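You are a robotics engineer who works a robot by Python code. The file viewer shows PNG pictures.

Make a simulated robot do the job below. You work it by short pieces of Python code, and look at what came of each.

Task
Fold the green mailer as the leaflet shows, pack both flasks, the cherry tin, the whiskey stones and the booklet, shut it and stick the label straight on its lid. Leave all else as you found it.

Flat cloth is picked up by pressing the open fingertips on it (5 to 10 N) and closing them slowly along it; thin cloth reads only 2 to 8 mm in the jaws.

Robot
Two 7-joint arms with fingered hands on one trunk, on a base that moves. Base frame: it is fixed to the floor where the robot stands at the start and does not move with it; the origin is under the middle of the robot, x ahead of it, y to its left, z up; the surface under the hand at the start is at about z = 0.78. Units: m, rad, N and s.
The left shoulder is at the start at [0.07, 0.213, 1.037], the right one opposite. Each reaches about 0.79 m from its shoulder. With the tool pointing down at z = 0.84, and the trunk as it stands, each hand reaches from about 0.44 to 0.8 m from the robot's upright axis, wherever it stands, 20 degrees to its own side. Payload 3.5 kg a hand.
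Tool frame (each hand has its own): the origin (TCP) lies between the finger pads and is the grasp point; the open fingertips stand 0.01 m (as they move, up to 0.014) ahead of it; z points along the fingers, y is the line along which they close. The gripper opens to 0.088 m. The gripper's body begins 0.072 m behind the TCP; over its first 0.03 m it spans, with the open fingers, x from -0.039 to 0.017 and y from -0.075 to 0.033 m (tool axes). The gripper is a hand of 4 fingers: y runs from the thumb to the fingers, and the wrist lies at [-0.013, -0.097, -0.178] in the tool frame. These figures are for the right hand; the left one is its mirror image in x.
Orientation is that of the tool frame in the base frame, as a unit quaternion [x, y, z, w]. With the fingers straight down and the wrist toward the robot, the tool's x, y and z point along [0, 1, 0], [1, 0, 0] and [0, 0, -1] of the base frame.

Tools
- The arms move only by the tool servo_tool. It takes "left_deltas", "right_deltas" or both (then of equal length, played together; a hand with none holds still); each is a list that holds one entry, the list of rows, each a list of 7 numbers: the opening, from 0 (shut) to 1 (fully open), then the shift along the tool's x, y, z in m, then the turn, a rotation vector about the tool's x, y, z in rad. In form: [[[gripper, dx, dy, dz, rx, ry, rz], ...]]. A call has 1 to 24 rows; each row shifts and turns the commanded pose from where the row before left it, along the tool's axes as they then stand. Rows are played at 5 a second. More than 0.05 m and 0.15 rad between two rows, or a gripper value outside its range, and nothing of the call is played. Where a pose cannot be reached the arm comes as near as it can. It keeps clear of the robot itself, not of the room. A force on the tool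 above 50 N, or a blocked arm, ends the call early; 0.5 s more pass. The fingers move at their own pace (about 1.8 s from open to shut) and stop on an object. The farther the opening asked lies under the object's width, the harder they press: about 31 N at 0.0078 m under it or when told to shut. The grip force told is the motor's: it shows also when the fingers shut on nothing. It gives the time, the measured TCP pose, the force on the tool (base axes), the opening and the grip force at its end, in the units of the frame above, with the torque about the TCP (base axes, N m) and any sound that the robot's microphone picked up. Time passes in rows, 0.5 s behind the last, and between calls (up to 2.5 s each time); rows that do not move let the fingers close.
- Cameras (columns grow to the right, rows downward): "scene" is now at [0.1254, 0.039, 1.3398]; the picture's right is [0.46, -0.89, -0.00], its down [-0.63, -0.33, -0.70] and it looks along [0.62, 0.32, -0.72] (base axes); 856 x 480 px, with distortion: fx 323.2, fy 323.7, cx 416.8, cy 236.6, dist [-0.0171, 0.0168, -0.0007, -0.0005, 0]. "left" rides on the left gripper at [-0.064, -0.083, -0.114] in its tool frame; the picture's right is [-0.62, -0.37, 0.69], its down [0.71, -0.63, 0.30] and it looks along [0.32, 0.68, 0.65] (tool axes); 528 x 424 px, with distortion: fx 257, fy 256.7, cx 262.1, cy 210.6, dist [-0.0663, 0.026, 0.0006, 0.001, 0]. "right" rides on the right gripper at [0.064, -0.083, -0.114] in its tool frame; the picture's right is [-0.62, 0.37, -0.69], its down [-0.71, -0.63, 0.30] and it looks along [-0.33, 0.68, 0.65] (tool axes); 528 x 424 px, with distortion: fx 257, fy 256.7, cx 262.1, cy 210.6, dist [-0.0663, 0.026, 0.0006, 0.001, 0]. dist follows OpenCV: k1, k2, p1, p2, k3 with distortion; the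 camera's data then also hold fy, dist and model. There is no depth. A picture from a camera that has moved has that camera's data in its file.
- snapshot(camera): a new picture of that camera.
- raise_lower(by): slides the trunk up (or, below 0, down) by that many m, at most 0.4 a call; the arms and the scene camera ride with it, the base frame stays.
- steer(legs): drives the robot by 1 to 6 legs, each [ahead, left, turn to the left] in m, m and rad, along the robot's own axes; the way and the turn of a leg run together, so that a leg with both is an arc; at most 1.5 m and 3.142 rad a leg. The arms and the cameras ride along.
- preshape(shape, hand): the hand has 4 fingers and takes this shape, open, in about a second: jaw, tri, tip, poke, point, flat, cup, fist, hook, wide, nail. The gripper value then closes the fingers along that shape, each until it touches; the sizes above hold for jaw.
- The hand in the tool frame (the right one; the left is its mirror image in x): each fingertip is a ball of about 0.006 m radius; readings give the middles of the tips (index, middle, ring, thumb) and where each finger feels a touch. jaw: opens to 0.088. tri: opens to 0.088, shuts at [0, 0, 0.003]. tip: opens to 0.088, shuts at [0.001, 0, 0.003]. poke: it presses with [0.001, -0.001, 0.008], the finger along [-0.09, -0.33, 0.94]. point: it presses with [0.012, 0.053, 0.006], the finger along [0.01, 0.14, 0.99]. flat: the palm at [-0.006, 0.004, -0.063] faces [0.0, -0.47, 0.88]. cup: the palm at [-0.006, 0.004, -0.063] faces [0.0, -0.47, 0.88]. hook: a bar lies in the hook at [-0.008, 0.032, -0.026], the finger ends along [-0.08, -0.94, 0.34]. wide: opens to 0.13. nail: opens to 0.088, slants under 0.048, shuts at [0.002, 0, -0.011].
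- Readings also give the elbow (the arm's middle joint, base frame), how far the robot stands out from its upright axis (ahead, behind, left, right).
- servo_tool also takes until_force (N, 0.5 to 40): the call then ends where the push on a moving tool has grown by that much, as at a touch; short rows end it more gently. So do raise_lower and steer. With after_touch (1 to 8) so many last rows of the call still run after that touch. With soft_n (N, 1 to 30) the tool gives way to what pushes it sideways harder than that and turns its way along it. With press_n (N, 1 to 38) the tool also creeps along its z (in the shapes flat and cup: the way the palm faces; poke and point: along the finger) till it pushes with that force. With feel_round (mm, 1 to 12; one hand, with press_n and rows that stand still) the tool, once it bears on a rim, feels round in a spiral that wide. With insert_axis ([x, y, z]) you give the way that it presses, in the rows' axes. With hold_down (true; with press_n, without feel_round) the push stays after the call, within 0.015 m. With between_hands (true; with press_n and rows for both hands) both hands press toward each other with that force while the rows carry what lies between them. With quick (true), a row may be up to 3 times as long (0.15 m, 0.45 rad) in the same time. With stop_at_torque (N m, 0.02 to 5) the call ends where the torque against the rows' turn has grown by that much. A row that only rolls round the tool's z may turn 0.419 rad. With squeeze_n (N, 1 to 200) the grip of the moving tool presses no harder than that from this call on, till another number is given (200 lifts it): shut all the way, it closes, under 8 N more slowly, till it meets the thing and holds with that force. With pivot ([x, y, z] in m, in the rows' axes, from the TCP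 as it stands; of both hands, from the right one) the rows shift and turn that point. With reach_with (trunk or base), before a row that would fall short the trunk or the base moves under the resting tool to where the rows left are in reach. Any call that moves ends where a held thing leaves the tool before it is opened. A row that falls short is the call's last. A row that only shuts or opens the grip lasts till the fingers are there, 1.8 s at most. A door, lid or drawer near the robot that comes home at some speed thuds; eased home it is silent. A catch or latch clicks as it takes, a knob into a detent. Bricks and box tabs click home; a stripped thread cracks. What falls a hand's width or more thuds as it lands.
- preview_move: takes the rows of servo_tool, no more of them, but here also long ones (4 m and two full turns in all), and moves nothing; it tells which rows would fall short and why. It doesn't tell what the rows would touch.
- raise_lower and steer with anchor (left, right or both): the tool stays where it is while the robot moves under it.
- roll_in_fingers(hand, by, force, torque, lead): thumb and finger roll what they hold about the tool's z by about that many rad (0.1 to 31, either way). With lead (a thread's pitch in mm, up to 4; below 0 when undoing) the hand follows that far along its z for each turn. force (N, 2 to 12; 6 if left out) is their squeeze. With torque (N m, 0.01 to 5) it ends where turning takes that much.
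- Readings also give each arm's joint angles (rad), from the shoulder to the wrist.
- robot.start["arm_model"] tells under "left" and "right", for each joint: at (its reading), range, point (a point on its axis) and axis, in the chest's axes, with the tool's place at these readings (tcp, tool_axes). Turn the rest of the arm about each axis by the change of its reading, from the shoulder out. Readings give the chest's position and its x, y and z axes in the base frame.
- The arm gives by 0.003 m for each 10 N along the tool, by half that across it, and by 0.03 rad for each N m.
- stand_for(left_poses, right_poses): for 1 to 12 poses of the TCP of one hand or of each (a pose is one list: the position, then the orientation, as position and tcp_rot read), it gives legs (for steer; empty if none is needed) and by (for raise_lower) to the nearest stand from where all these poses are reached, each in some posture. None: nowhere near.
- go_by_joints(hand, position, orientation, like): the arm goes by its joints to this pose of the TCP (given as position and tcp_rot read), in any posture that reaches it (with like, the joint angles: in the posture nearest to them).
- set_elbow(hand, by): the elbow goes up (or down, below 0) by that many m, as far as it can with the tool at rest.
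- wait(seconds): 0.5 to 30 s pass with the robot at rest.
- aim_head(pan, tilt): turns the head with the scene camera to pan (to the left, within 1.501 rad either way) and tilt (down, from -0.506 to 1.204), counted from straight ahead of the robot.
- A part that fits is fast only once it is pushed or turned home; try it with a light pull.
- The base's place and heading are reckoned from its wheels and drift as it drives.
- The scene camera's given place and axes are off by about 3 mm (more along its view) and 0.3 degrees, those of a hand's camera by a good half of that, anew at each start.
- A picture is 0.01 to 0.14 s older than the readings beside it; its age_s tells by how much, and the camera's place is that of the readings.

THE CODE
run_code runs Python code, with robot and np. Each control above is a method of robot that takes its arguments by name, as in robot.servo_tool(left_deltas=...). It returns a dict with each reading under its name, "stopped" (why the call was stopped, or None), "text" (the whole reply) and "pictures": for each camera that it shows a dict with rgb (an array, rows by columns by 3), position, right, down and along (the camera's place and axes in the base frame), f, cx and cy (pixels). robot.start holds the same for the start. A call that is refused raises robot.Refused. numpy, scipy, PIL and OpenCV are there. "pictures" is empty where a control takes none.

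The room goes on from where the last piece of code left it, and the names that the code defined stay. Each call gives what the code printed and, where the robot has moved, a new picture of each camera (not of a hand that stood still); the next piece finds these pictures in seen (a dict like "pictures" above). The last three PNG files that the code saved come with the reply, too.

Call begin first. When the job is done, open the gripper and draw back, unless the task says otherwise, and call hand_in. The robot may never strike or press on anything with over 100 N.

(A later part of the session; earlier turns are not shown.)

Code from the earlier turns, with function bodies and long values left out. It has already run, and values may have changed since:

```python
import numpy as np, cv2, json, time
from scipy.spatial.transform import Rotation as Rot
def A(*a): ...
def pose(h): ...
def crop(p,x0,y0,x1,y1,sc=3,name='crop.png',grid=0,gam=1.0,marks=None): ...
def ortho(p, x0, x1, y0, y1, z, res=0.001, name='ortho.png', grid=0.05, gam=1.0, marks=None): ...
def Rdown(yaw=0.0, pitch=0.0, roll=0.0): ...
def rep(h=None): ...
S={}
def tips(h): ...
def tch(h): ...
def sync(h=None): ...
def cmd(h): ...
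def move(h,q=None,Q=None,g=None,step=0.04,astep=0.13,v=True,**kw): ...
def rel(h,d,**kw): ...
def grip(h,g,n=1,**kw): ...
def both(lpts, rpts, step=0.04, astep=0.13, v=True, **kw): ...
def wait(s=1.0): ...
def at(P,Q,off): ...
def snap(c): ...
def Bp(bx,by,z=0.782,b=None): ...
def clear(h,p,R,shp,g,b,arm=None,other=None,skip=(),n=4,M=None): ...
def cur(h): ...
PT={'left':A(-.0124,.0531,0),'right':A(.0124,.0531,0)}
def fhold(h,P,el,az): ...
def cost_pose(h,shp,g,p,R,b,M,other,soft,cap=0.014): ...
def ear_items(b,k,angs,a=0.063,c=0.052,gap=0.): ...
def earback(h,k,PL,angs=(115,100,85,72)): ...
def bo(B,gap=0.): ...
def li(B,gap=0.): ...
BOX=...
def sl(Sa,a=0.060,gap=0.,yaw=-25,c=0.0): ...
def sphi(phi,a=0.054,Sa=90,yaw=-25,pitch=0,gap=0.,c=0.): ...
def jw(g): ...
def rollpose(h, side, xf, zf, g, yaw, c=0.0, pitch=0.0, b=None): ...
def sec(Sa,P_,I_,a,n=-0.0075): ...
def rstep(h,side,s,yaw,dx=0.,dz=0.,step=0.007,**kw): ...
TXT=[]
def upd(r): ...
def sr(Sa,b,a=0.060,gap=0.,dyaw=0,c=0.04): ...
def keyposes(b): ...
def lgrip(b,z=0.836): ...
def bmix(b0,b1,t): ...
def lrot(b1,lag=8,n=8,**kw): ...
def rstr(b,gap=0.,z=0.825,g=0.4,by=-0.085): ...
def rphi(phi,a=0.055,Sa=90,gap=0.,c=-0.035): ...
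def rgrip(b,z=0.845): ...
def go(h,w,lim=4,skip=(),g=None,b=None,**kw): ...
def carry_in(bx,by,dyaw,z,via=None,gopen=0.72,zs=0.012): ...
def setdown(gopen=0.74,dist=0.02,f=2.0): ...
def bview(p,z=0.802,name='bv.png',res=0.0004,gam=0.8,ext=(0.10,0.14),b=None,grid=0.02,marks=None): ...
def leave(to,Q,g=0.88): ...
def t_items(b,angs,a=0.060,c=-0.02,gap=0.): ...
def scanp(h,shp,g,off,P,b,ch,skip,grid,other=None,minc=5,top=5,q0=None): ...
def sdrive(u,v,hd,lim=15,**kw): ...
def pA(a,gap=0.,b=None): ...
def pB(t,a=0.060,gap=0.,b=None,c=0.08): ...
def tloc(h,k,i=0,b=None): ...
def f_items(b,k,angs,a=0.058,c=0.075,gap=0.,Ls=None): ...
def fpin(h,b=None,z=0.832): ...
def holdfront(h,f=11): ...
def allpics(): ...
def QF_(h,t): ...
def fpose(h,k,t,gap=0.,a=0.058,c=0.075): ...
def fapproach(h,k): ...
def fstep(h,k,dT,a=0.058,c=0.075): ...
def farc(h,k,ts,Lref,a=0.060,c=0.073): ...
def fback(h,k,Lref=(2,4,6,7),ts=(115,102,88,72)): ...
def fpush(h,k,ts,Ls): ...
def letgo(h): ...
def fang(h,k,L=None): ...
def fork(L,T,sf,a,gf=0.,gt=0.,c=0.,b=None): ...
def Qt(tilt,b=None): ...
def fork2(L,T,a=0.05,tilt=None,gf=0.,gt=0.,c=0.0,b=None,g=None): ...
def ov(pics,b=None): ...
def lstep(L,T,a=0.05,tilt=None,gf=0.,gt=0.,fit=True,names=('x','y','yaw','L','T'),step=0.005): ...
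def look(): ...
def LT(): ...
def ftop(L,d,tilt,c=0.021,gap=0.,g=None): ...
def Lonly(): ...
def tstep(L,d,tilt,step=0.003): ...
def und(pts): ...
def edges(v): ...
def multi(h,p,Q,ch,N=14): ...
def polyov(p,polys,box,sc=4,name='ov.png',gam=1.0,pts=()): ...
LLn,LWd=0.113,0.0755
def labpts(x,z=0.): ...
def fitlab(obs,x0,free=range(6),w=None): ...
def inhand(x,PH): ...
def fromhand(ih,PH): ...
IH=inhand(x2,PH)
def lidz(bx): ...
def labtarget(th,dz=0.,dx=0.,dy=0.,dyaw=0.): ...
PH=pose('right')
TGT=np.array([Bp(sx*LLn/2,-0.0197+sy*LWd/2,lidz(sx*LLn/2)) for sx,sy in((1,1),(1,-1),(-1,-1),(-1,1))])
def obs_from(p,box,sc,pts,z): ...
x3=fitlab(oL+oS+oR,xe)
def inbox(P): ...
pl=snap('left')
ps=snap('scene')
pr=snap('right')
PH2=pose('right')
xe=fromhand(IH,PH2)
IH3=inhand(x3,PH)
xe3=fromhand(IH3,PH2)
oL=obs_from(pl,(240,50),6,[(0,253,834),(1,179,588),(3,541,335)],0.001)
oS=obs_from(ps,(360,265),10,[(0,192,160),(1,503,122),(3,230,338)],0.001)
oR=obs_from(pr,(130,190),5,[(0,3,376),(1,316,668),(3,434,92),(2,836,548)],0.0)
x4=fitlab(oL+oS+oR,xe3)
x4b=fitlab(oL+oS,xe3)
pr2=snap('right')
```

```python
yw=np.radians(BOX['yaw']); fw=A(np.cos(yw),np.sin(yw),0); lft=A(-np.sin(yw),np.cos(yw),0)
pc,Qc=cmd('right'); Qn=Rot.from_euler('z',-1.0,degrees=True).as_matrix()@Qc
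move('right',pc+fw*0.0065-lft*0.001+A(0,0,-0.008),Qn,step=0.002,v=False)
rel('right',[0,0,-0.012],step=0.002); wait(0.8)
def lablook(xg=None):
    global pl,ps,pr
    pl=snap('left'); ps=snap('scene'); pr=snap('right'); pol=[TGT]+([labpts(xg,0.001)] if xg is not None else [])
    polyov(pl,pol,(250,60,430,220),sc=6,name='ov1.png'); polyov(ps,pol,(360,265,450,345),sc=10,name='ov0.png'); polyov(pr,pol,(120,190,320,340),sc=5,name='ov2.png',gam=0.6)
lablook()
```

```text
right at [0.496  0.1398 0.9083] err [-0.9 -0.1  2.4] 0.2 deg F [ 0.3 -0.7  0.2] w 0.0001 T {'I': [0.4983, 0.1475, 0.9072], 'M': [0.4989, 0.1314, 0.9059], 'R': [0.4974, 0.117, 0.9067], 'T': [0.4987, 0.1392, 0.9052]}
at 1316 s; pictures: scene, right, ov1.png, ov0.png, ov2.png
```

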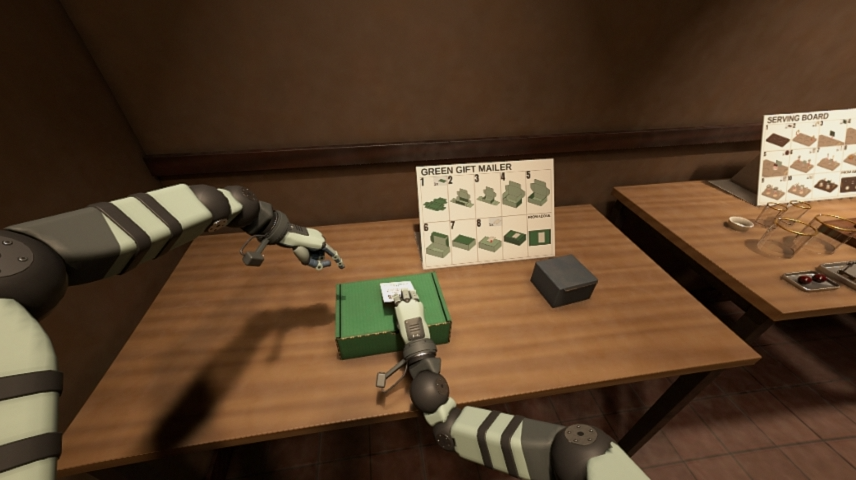

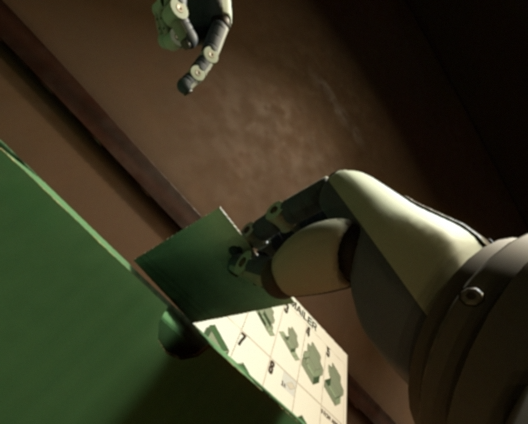

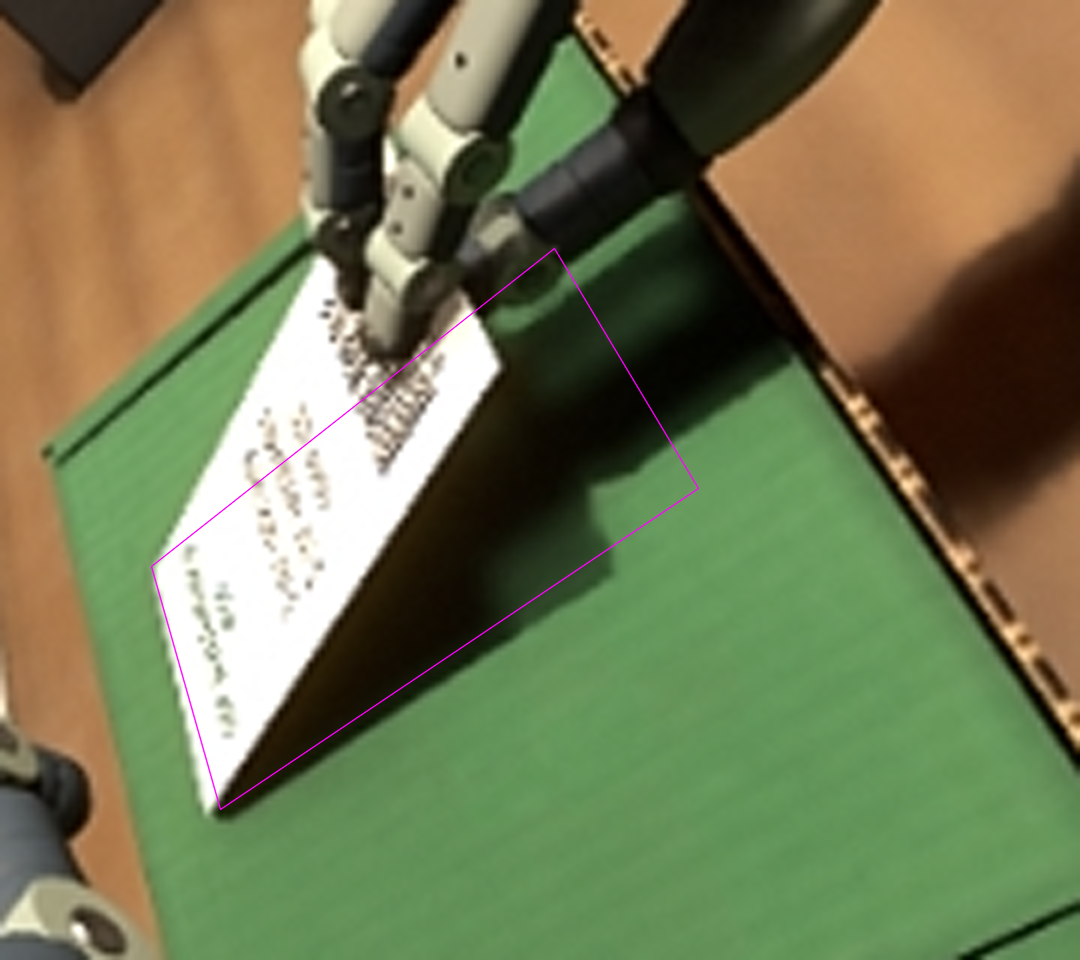

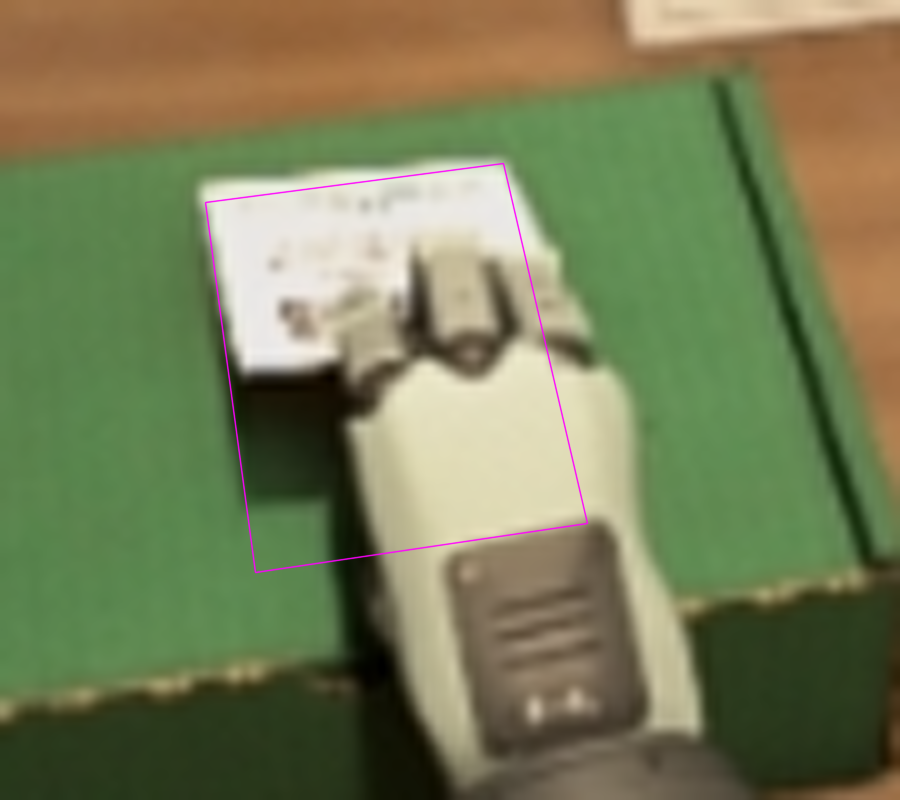

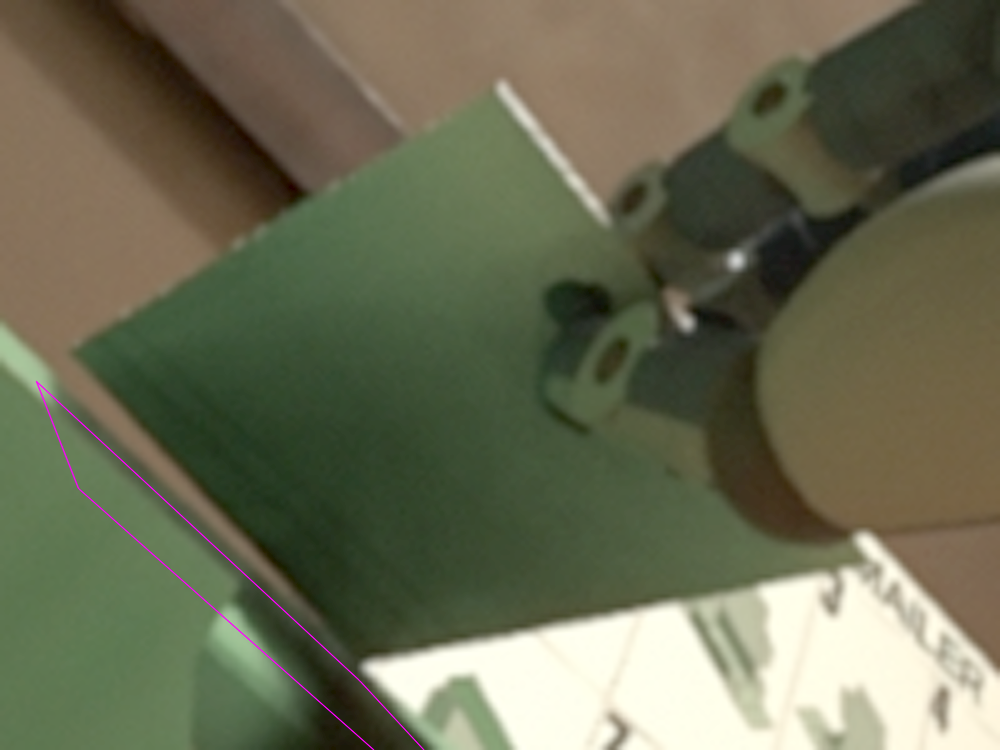

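```python
rel('right',-fw*0.0005+A(0,0,-0.005),step=0.0015,v=False)
rel('right',-fw*0.003+A(0,0,-0.007),step=0.0015); wait(0.8); lablook()
p,Q=pose('right'); print(clear('right',p,Q,'jaw',0.0,BOX,n=3))
```

```text
right at [0.4937 0.1392 0.895 ] err [ 0.3 -0.5  1.1] 0.4 deg F [-0.6  1.2  0.9] w 0.0001 T {'I': [0.496, 0.1463, 0.8939], 'M': [0.4962, 0.1299, 0.8928], 'R': [0.4943, 0.1173, 0.8933], 'T': [0.4949, 0.1391, 0.8922]} 
[(13.7, 'F', 'T1'), (17.0, 'L', 'T1'), (17.0, 'T', 'T1')]
at 1319 s; pictures: scene, right, ov1.png, ov0.png, ov2.png
```

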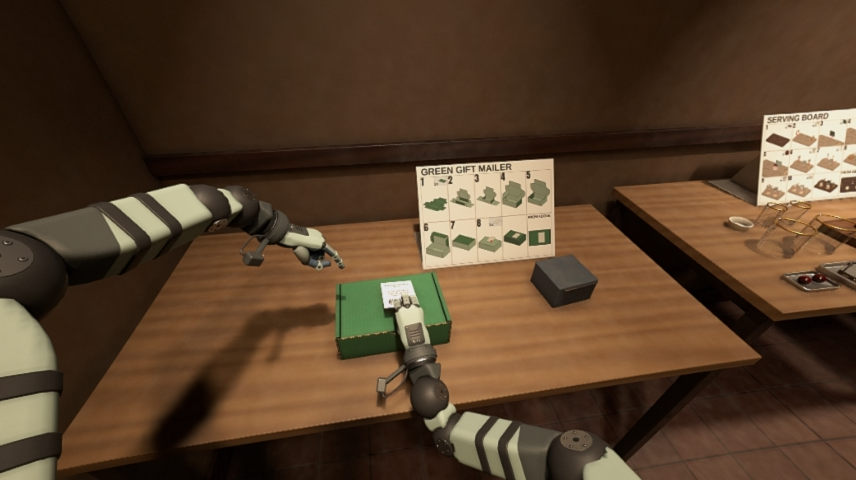

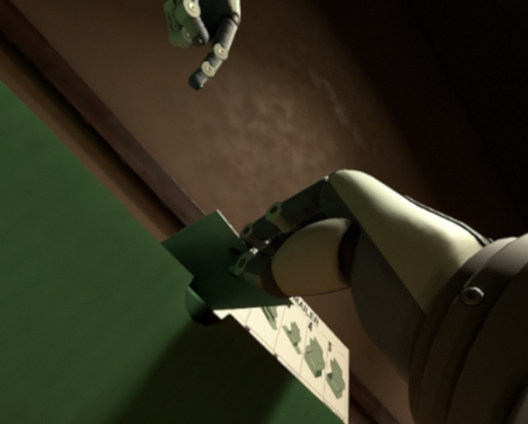

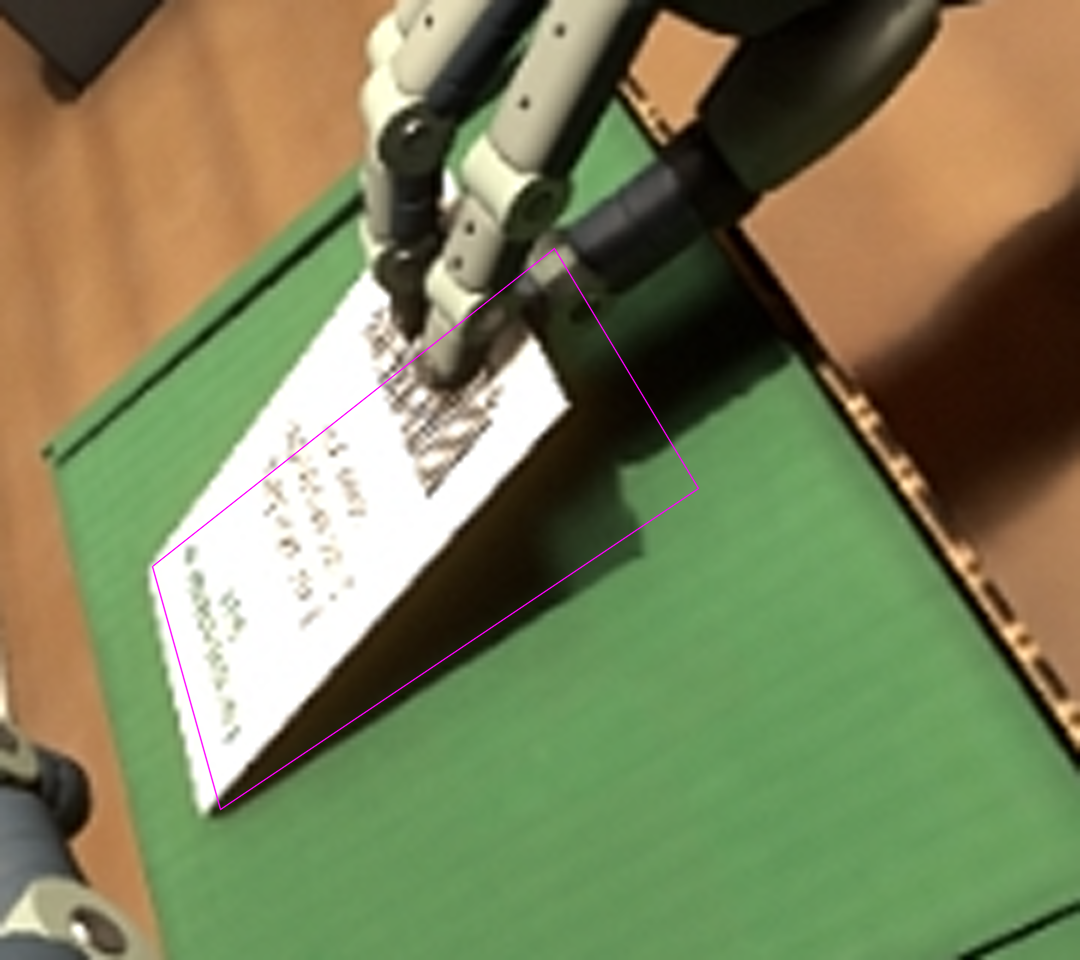

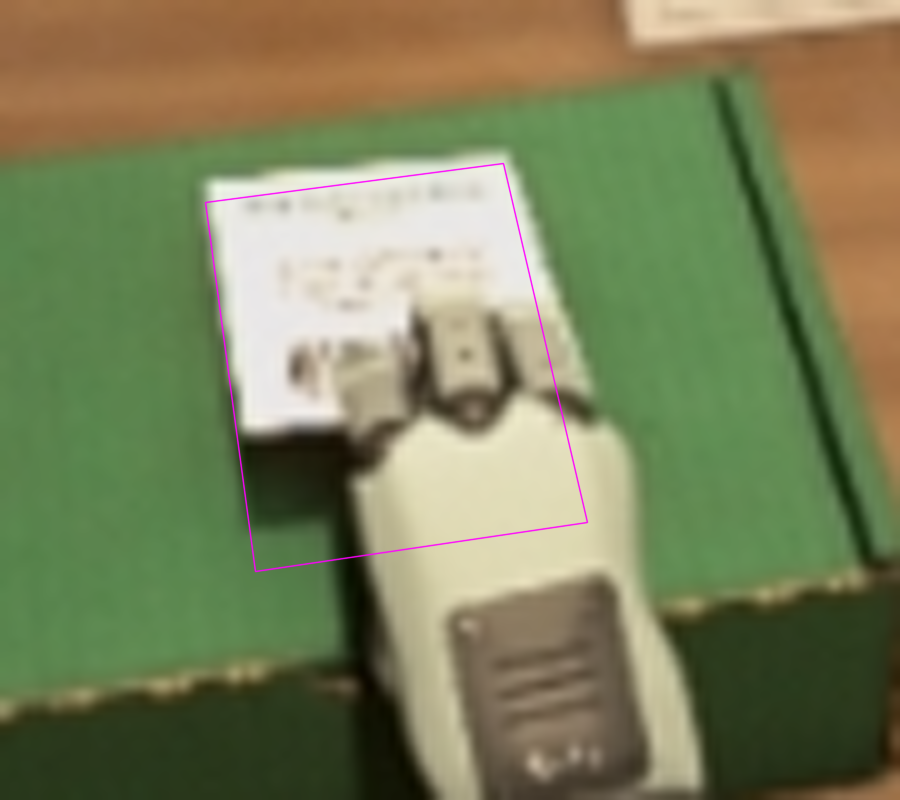

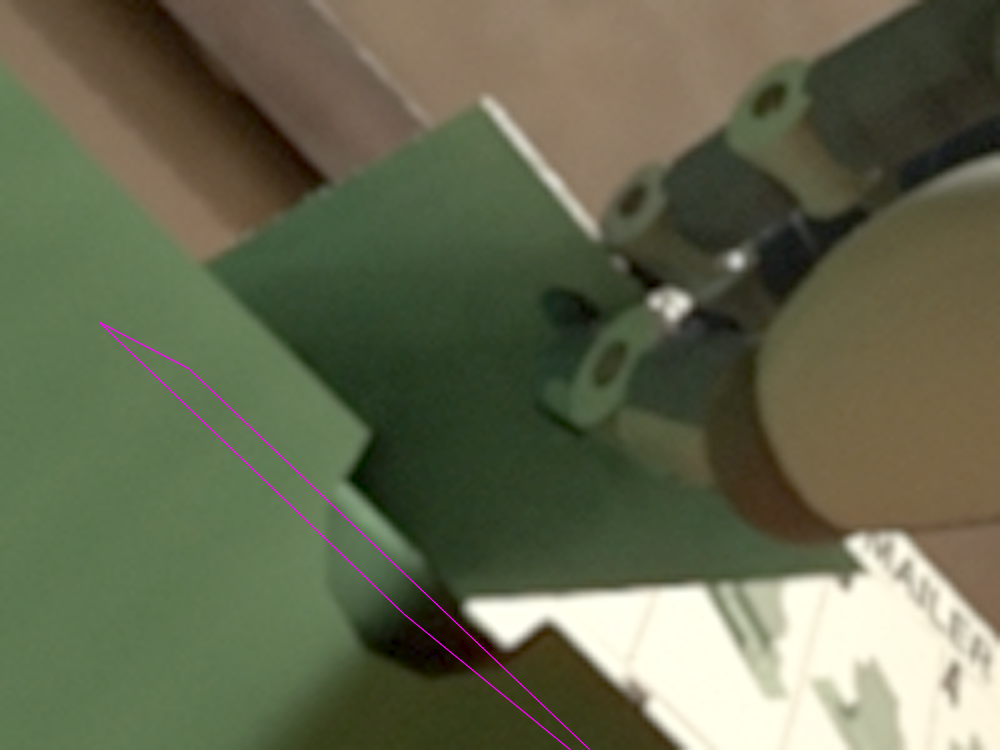

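```python
oL=obs_from(pl,(250,60),6,[(0,202,817),(1,148,569),(3,573,405)],0.001)
oS=obs_from(ps,(360,265),10,[(0,204,180),(1,509,150),(3,243,436)],0.001)
x5=fitlab(oL+oS,x4b); print(np.round(inbox(labpts(x5)),4), 'box yaw',BOX['yaw'])
Pl=Bp(LLn/2-0.012,-0.0197,0.8615+0.005+0.006)
oth=cur('right')
grid=[(y,p_,r) for y in(-90,-75,-60,-45) for p_ in(0,12,25) for r in(-15,0,15)]
res=scanp('left','point',0.0,PT['left'],Pl+A(0,0,0.002),BOX,None,[('L',['I3'])],grid,other=oth,minc=6,top=8,q0=np.array(S['left_joint angles']))
print(PT['left'], np.round((tips('left')-pose('left')[0])@pose('left')[1],4))
```

```text
label [0.5358 0.1402 0.8778] ypr [ 2.5 15.5  2.3] res [-0.  -1.  -0.5  0.2 -0.5  0.3 -0.2  0.6 -0.9  0.7 -0.1  0.6]
[[ 0.0585  0.0185  0.8642]
 [ 0.0579 -0.0569  0.8612]
 [-0.051  -0.0573  0.8915]
 [-0.0504  0.0181  0.8944]] box yaw 2.2660885504613435
   (-90, 0, 15) (22.6, 'L', 'I2') (0.64, 4) [ 1.71  0.28  0.59  0.67 -0.04 -0.81 -1.64]
   (-90, 12, 15) (22.3, 'L', 'T2') (0.61, 4) [ 1.59  0.38  0.75  0.64 -0.19 -0.82 -1.65]
   (-75, 0, 15) (22.6, 'L', 'I2') (0.74, 2) [ 1.86  0.34  0.58  1.04  0.09 -0.45 -1.49]
   (-75, 12, 0) (22.3, 'L', 'M2') (0.64, 4) [ 1.6   0.39  0.78  0.67 -0.08 -0.82 -1.41]
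   (-75, 12, 15) (22.4, 'L', 'I2') (0.88, 2) [ 1.77  0.48  0.67  1.1  -0.09 -0.36 -1.54]
   (-60, 0, 0) (22.7, 'L', 'I2') (0.75, 2) [ 1.82  0.35  0.66  0.98  0.2  -0.54 -1.21]
   (-60, 0, 15) (22.6, 'L', 'I2') (0.74, 2) [ 1.94  0.34  0.6   1.24  0.23 -0.18 -1.27]
   (-60, 12, -15) (15.2, 'L', 'R2') (0.7, 4) [ 1.58  0.44  0.87  0.74 -0.02 -0.79 -1.18]
[-0.0124  0.0531  0.    ] [[-0.0114  0.0531 -0.0002]
 [ 0.0073 -0.0058 -0.0488]
 [ 0.0209 -0.0087 -0.0524]
 [-0.0154  0.0257 -0.0226]]
at 1319 s; pictures: none, as the robot has not moved
```

```python
rel('right',-fw*0.001,step=0.001,v=False)
Ql=Rdown(-75,12,15); sync('left')
go('left',[(at(Pl+A(0,0,0.04),Ql,PT['left']),Ql)],step=0.025)
go('left',[(at(Pl+A(0,0,0.008),Ql,PT['left']),Ql)],step=0.01); wait(0.5)
pl=snap('left'); crop(pl,200,80,440,300,sc=4,name='c1.png'); print(np.round(inbox(tips('left')[0]),4))
```

```text
check left [(45.3, 'L', 'I3'), (57.1, 'B', 'I3'), (63.8, 'other', 'T3')] ik 0.000 [ 1.87  0.5   0.66  1.15 -0.05 -0.39 -1.51]
left at [0.5736 0.1948 0.9067] err [-0.9 -0.6  2.1] 0.2 deg F [ 0.8  0.  -0.9] w 0.0  
check left [(13.3, 'L', 'I3'), (35.9, 'B', 'I3'), (58.2, 'other', 'T3')] ik 0.000 [ 1.8   0.48  0.64  1.11 -0.1  -0.36 -1.52]
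left at [0.5749 0.197  0.873 ] err [0.4 1.6 0.4] 0.3 deg F [-0.9  0.4  0. ] w 0.0  
[ 0.0459 -0.0182  0.8809]
at 1323 s; pictures: scene, left, c1.png
```

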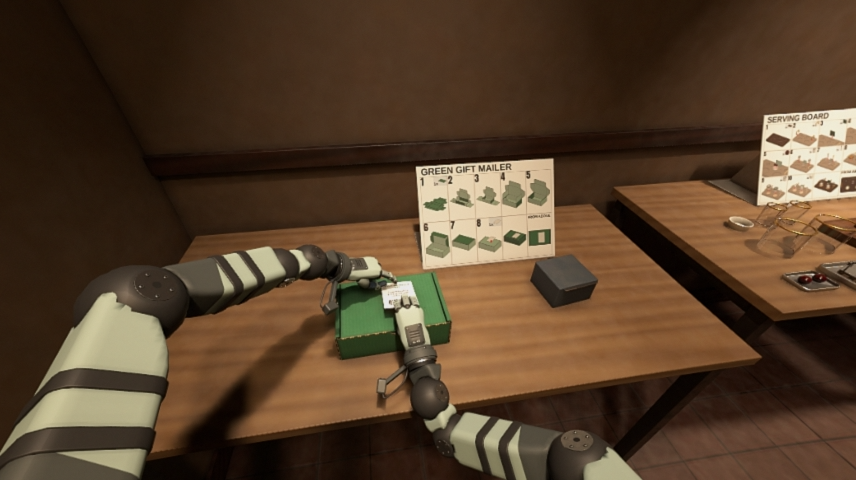

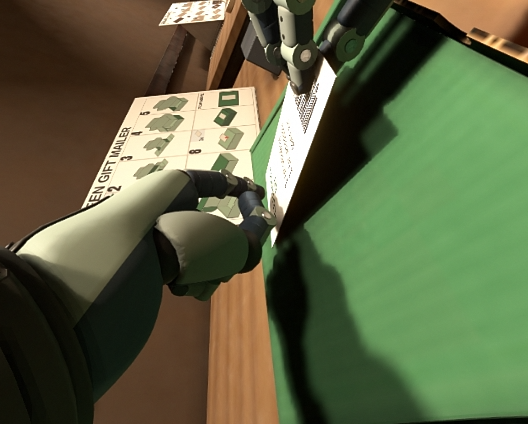

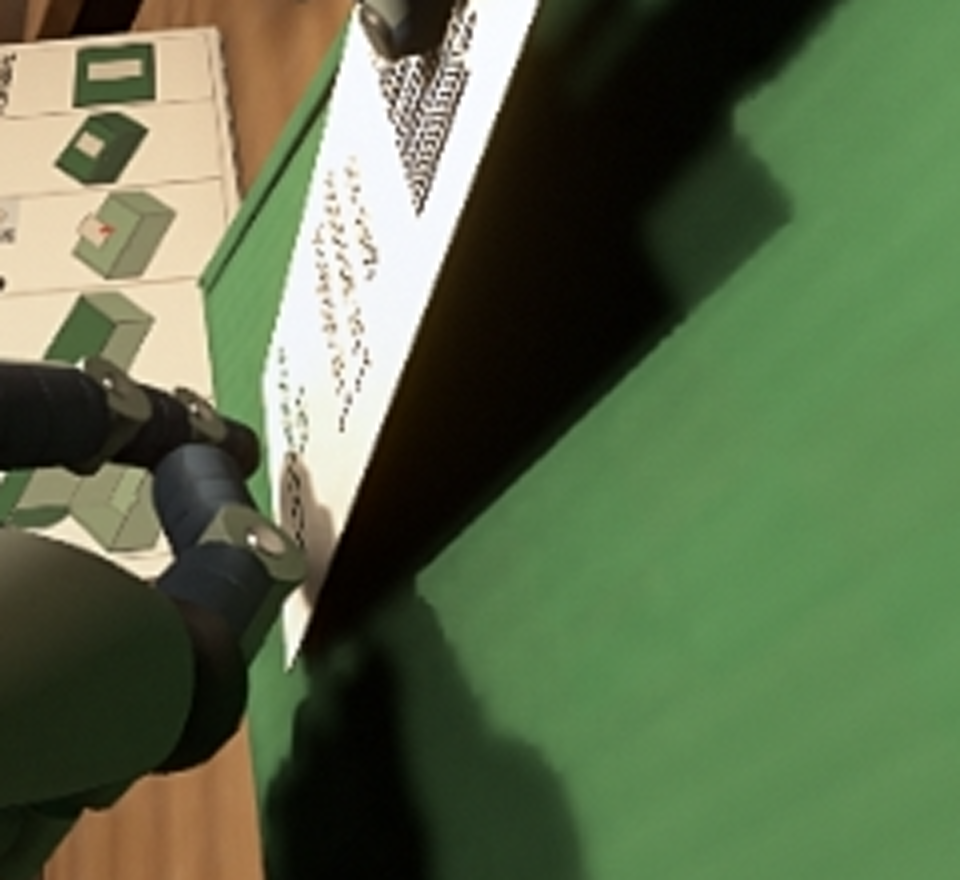

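```python
rel('left',[0,0,-0.005],step=0.002,v=False)
for i in range(7):
    rel('left',[0,0,-0.0017],step=0.001,v=False); wait(0.5)
    print(np.round(inbox(tips('left')[0]),4),np.round(S['left_contact_force'],1),tch('left'),np.round(S['right_contact_force'],1))
    if S['left_contact_force'][2]>2.5: break
pl=snap('left'); ps=snap('scene'); polyov(pl,[TGT],(220,20,460,300),sc=3,name='c1.png'); polyov(ps,[TGT],(360,265,450,345),sc=10,name='ov0.png')
```

```text
[ 0.0439 -0.0199  0.8754] [0.4 0.  0.2] None [-0.4  0.7  1.1]
[ 0.0439 -0.0194  0.8723] [ 0.   1.  -0.2] None [-0.3 -0.   0.5]
[ 0.0439 -0.0197  0.8712] [ 0.5 -0.5 -0.1] {'I': array([0.5749, 0.142 , 0.8655])} [-0.5  0.3 -0.1]
[ 0.0455 -0.019   0.8713] [1.6 1.2 1.5] {'I': array([0.5753, 0.1419, 0.8666])} [0.3 0.4 0.2]
[ 0.0459 -0.0185  0.8709] [ 0.4 -0.4  4.3] {'I': array([0.5752, 0.1409, 0.8665])} [-0.3 -0.8 -0.7]
at 1331 s; pictures: scene, left, c1.png, ov0.png
```

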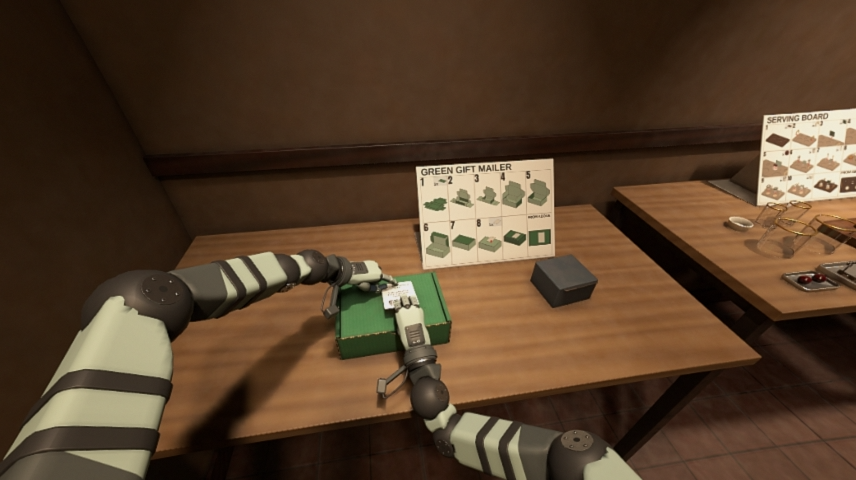

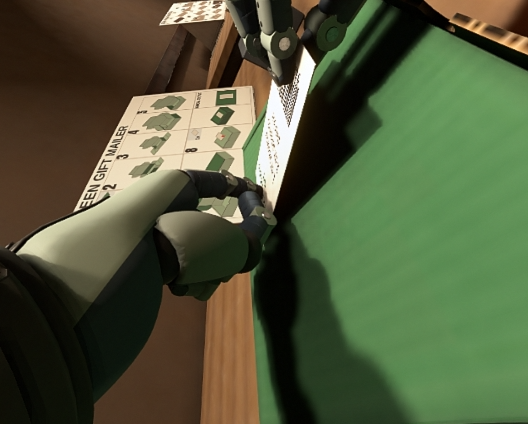

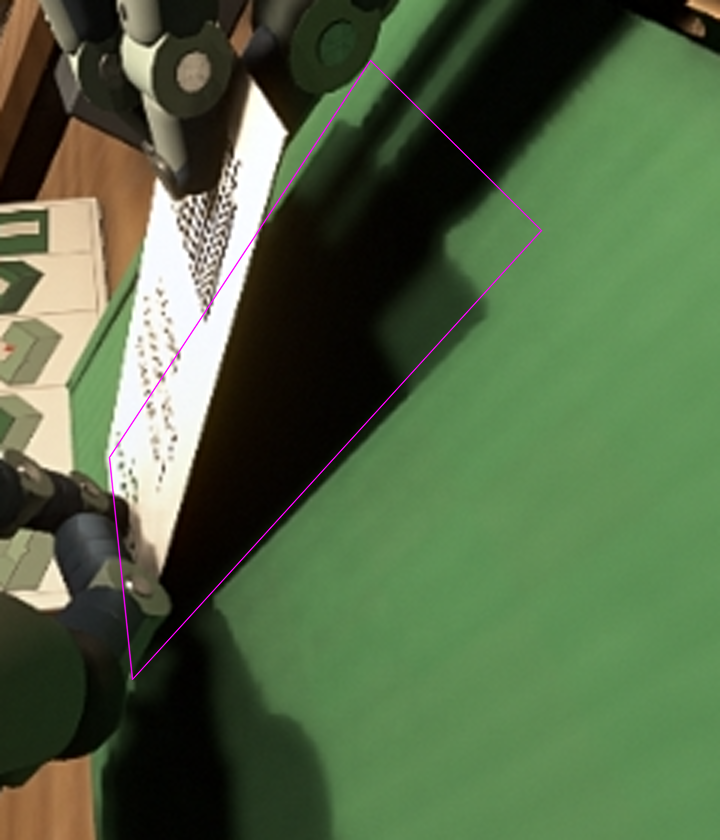

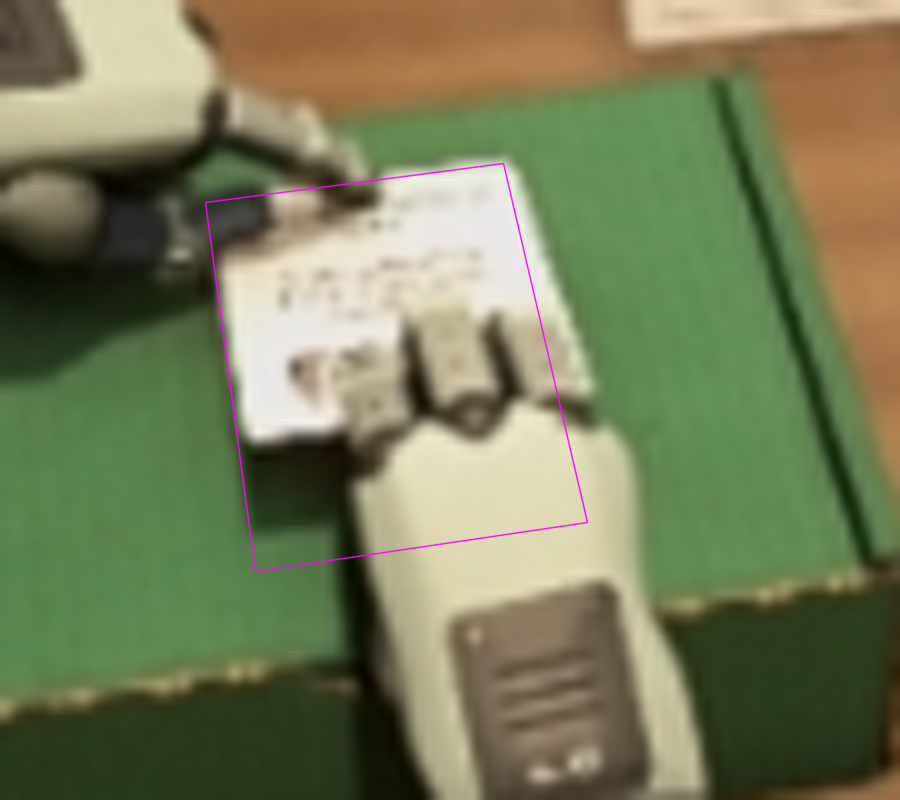

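```python
grip('right',0.15,n=3); rep('right'); print(tch('right'),np.round(S['left_contact_force'],1))
rel('left',[0,0,-0.001],step=0.001,v=False)
pl1=snap('left')
pr_,Qr_=cmd('right'); pl_,Ql_=cmd('left')
both([(pl_+A(0,0,-0.0005),Ql_),(pl_+A(0,0,-0.002),Ql_)],[(pr_-fw*0.008+A(0,0,-0.002),Qr_),(pr_-fw*0.022+A(0,0,-0.002),Qr_)],step=0.002)
wait(0.5); print(tch('right'),tch('left'),np.round(S['left_contact_force'],1))
pl=snap('left'); ps=snap('scene'); polyov(pl1,[TGT],(220,0,460,280),sc=3,name='c0.png'); polyov(pl,[TGT],(220,0,460,280),sc=3,name='c1.png'); polyov(ps,[TGT],(360,265,450,345),sc=10,name='ov0.png')
```

```text
right p [0.4906 0.1393 0.8953] q [0.5353 0.6091 0.4159 0.4116] F [0.4273 0.5171 0.1   ] M [ 0.015 -0.024  0.03 ] w 0.0132 gf 0.1 jaw
{'T': array([0.4898, 0.1375, 0.8863])} [1.3 0.4 3.9]
left at [0.5732 0.1953 0.8584] err [-1.3 -0.1  2.3] 0.3 deg F [-0.8  1.3  3.5] w 0.0802 T {'I': [0.5753, 0.1421, 0.862]} 
right at [0.4687 0.1397 0.8926] err [-1.7  0.9  0.7] 0.4 deg F [0.3 0.2 0.2] w 0.0113  
None {'I': array([0.5756, 0.142 , 0.8617])} [-0.8  1.   3.9]
at 1338 s; pictures: scene, right, left, c0.png, c1.png, ov0.png
```

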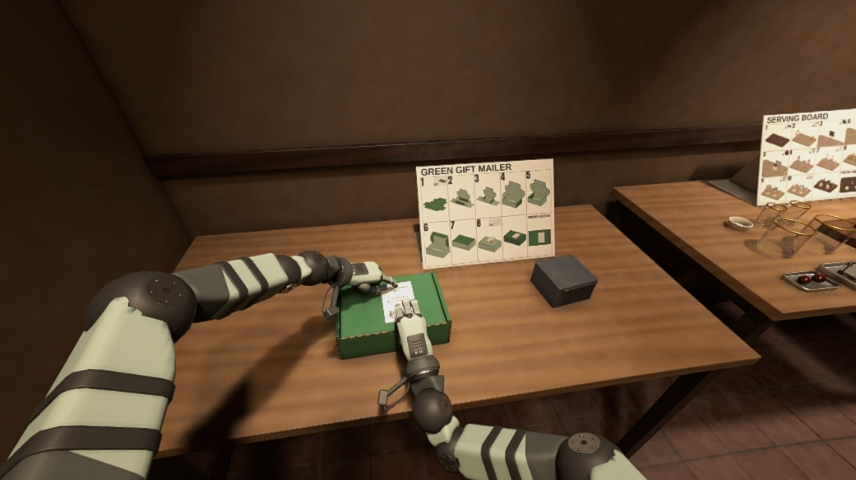

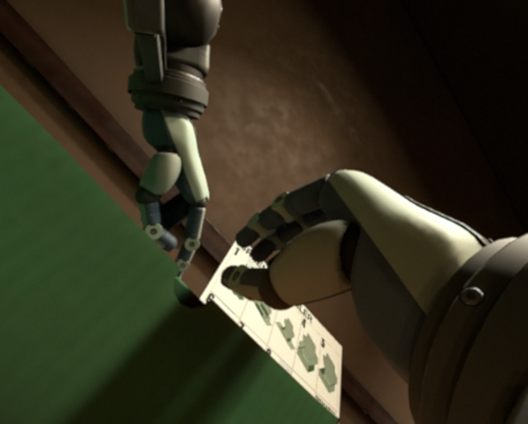

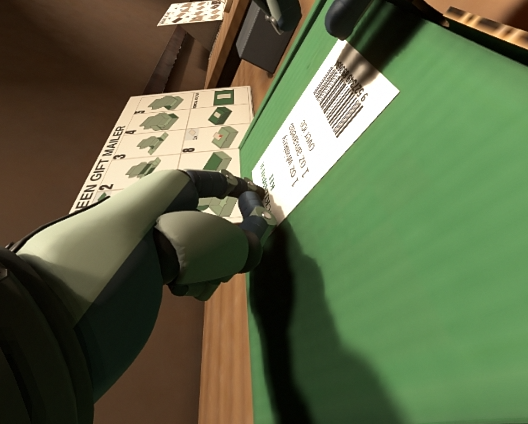

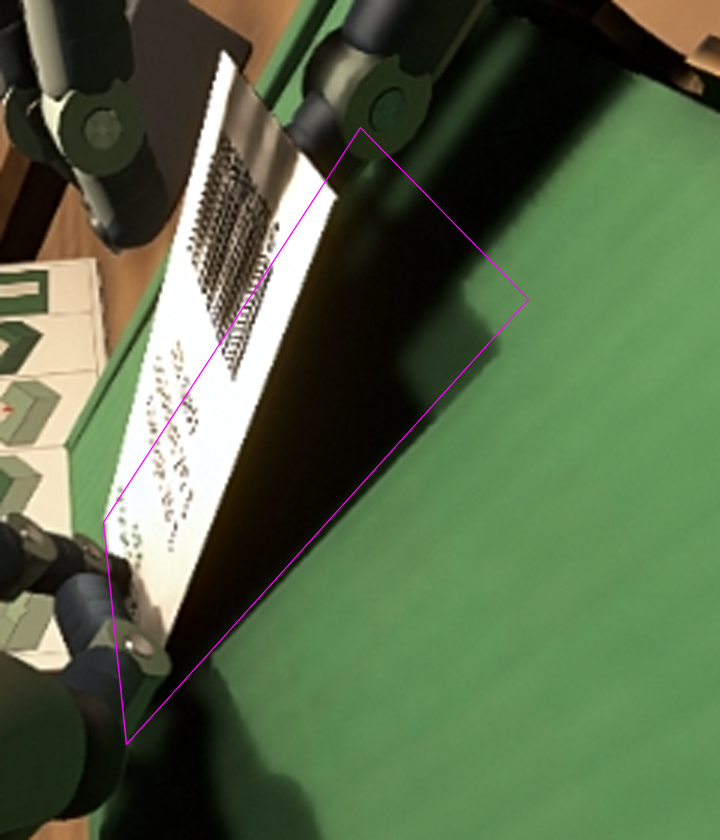

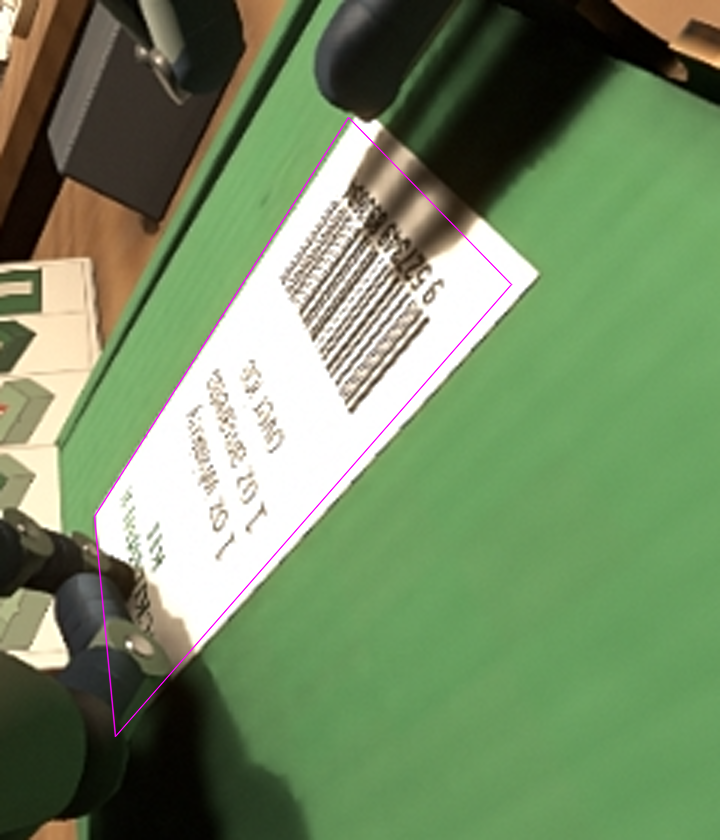

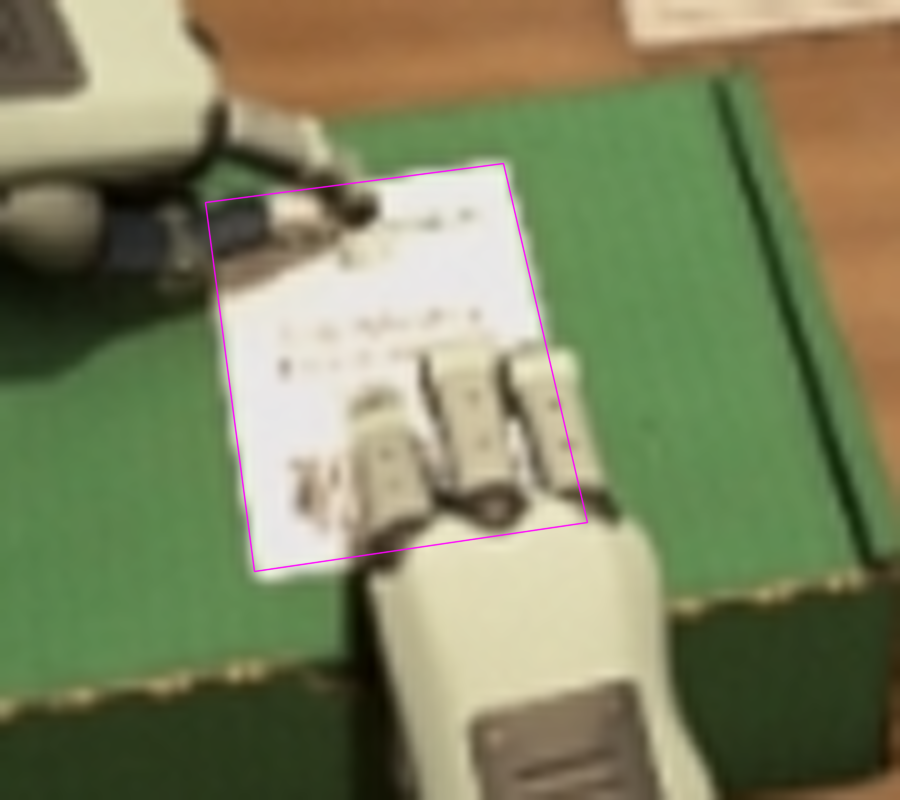

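```python
sync('right'); p,Q=pose('right')
go('right',[(p+A(-0.01,0,0.05),Q),(A(0.43,-0.10,0.98),Rdown(5,60,0))],step=0.025,g=0.15)
rel('left',[0,0,-0.002],step=0.001); wait(0.6); print(S['left_contact_force'])
rel('left',[0,0,0.012],step=0.003,v=False); rel('left',[0,0,0.04],step=0.015,v=False); sync('left')
go('left',[(A(0.56,0.27,0.96),Rdown(-72,-5,0))],step=0.025); wait(0.8)
pl=snap('left'); ps=snap('scene')
ortho(pl,0.42,0.64,0.0,0.32,0.8605,res=0.0003,name='o1.png',grid=0.05); ortho(ps,0.42,0.64,0.0,0.32,0.8605,res=0.0003,name='o0.png',grid=0.05)
```

```text
check right [(21.9, 'F', 'T2'), (24.9, 'L', 'T3'), (24.9, 'T', 'T3')] ik 0.000 [ 1.39  0.92  1.13  1.87 -0.83  0.5  -1.96]
right at [ 0.4279 -0.1009  0.9811] err [-2.1 -0.9  1.1] 0.4 deg F [-0.3 -0.5  0.5] w 0.0113  
left at [0.5752 0.1939 0.8574] err [ 0.7 -1.5  3.3] 0.4 deg F [0.2 0.7 3.8] w 0.0 T {'I': [0.5787, 0.1391, 0.8612]} 
[0.772  0.2323 3.8   ]
check left [(52.0, 'L', 'I3'), (63.2, 'B', 'I3'), (94.5, 'LL', 'M2')] ik 0.000 [ 2.01  0.41  0.53  0.9   0.22 -0.94 -1.4 ]
left at [0.5605 0.2714 0.9607] err [0.5 1.4 0.7] 0.4 deg F [ 0.7 -0.6 -0.4] w 0.0
at 1348 s; pictures: scene, right, left, o1.png, o0.png
```

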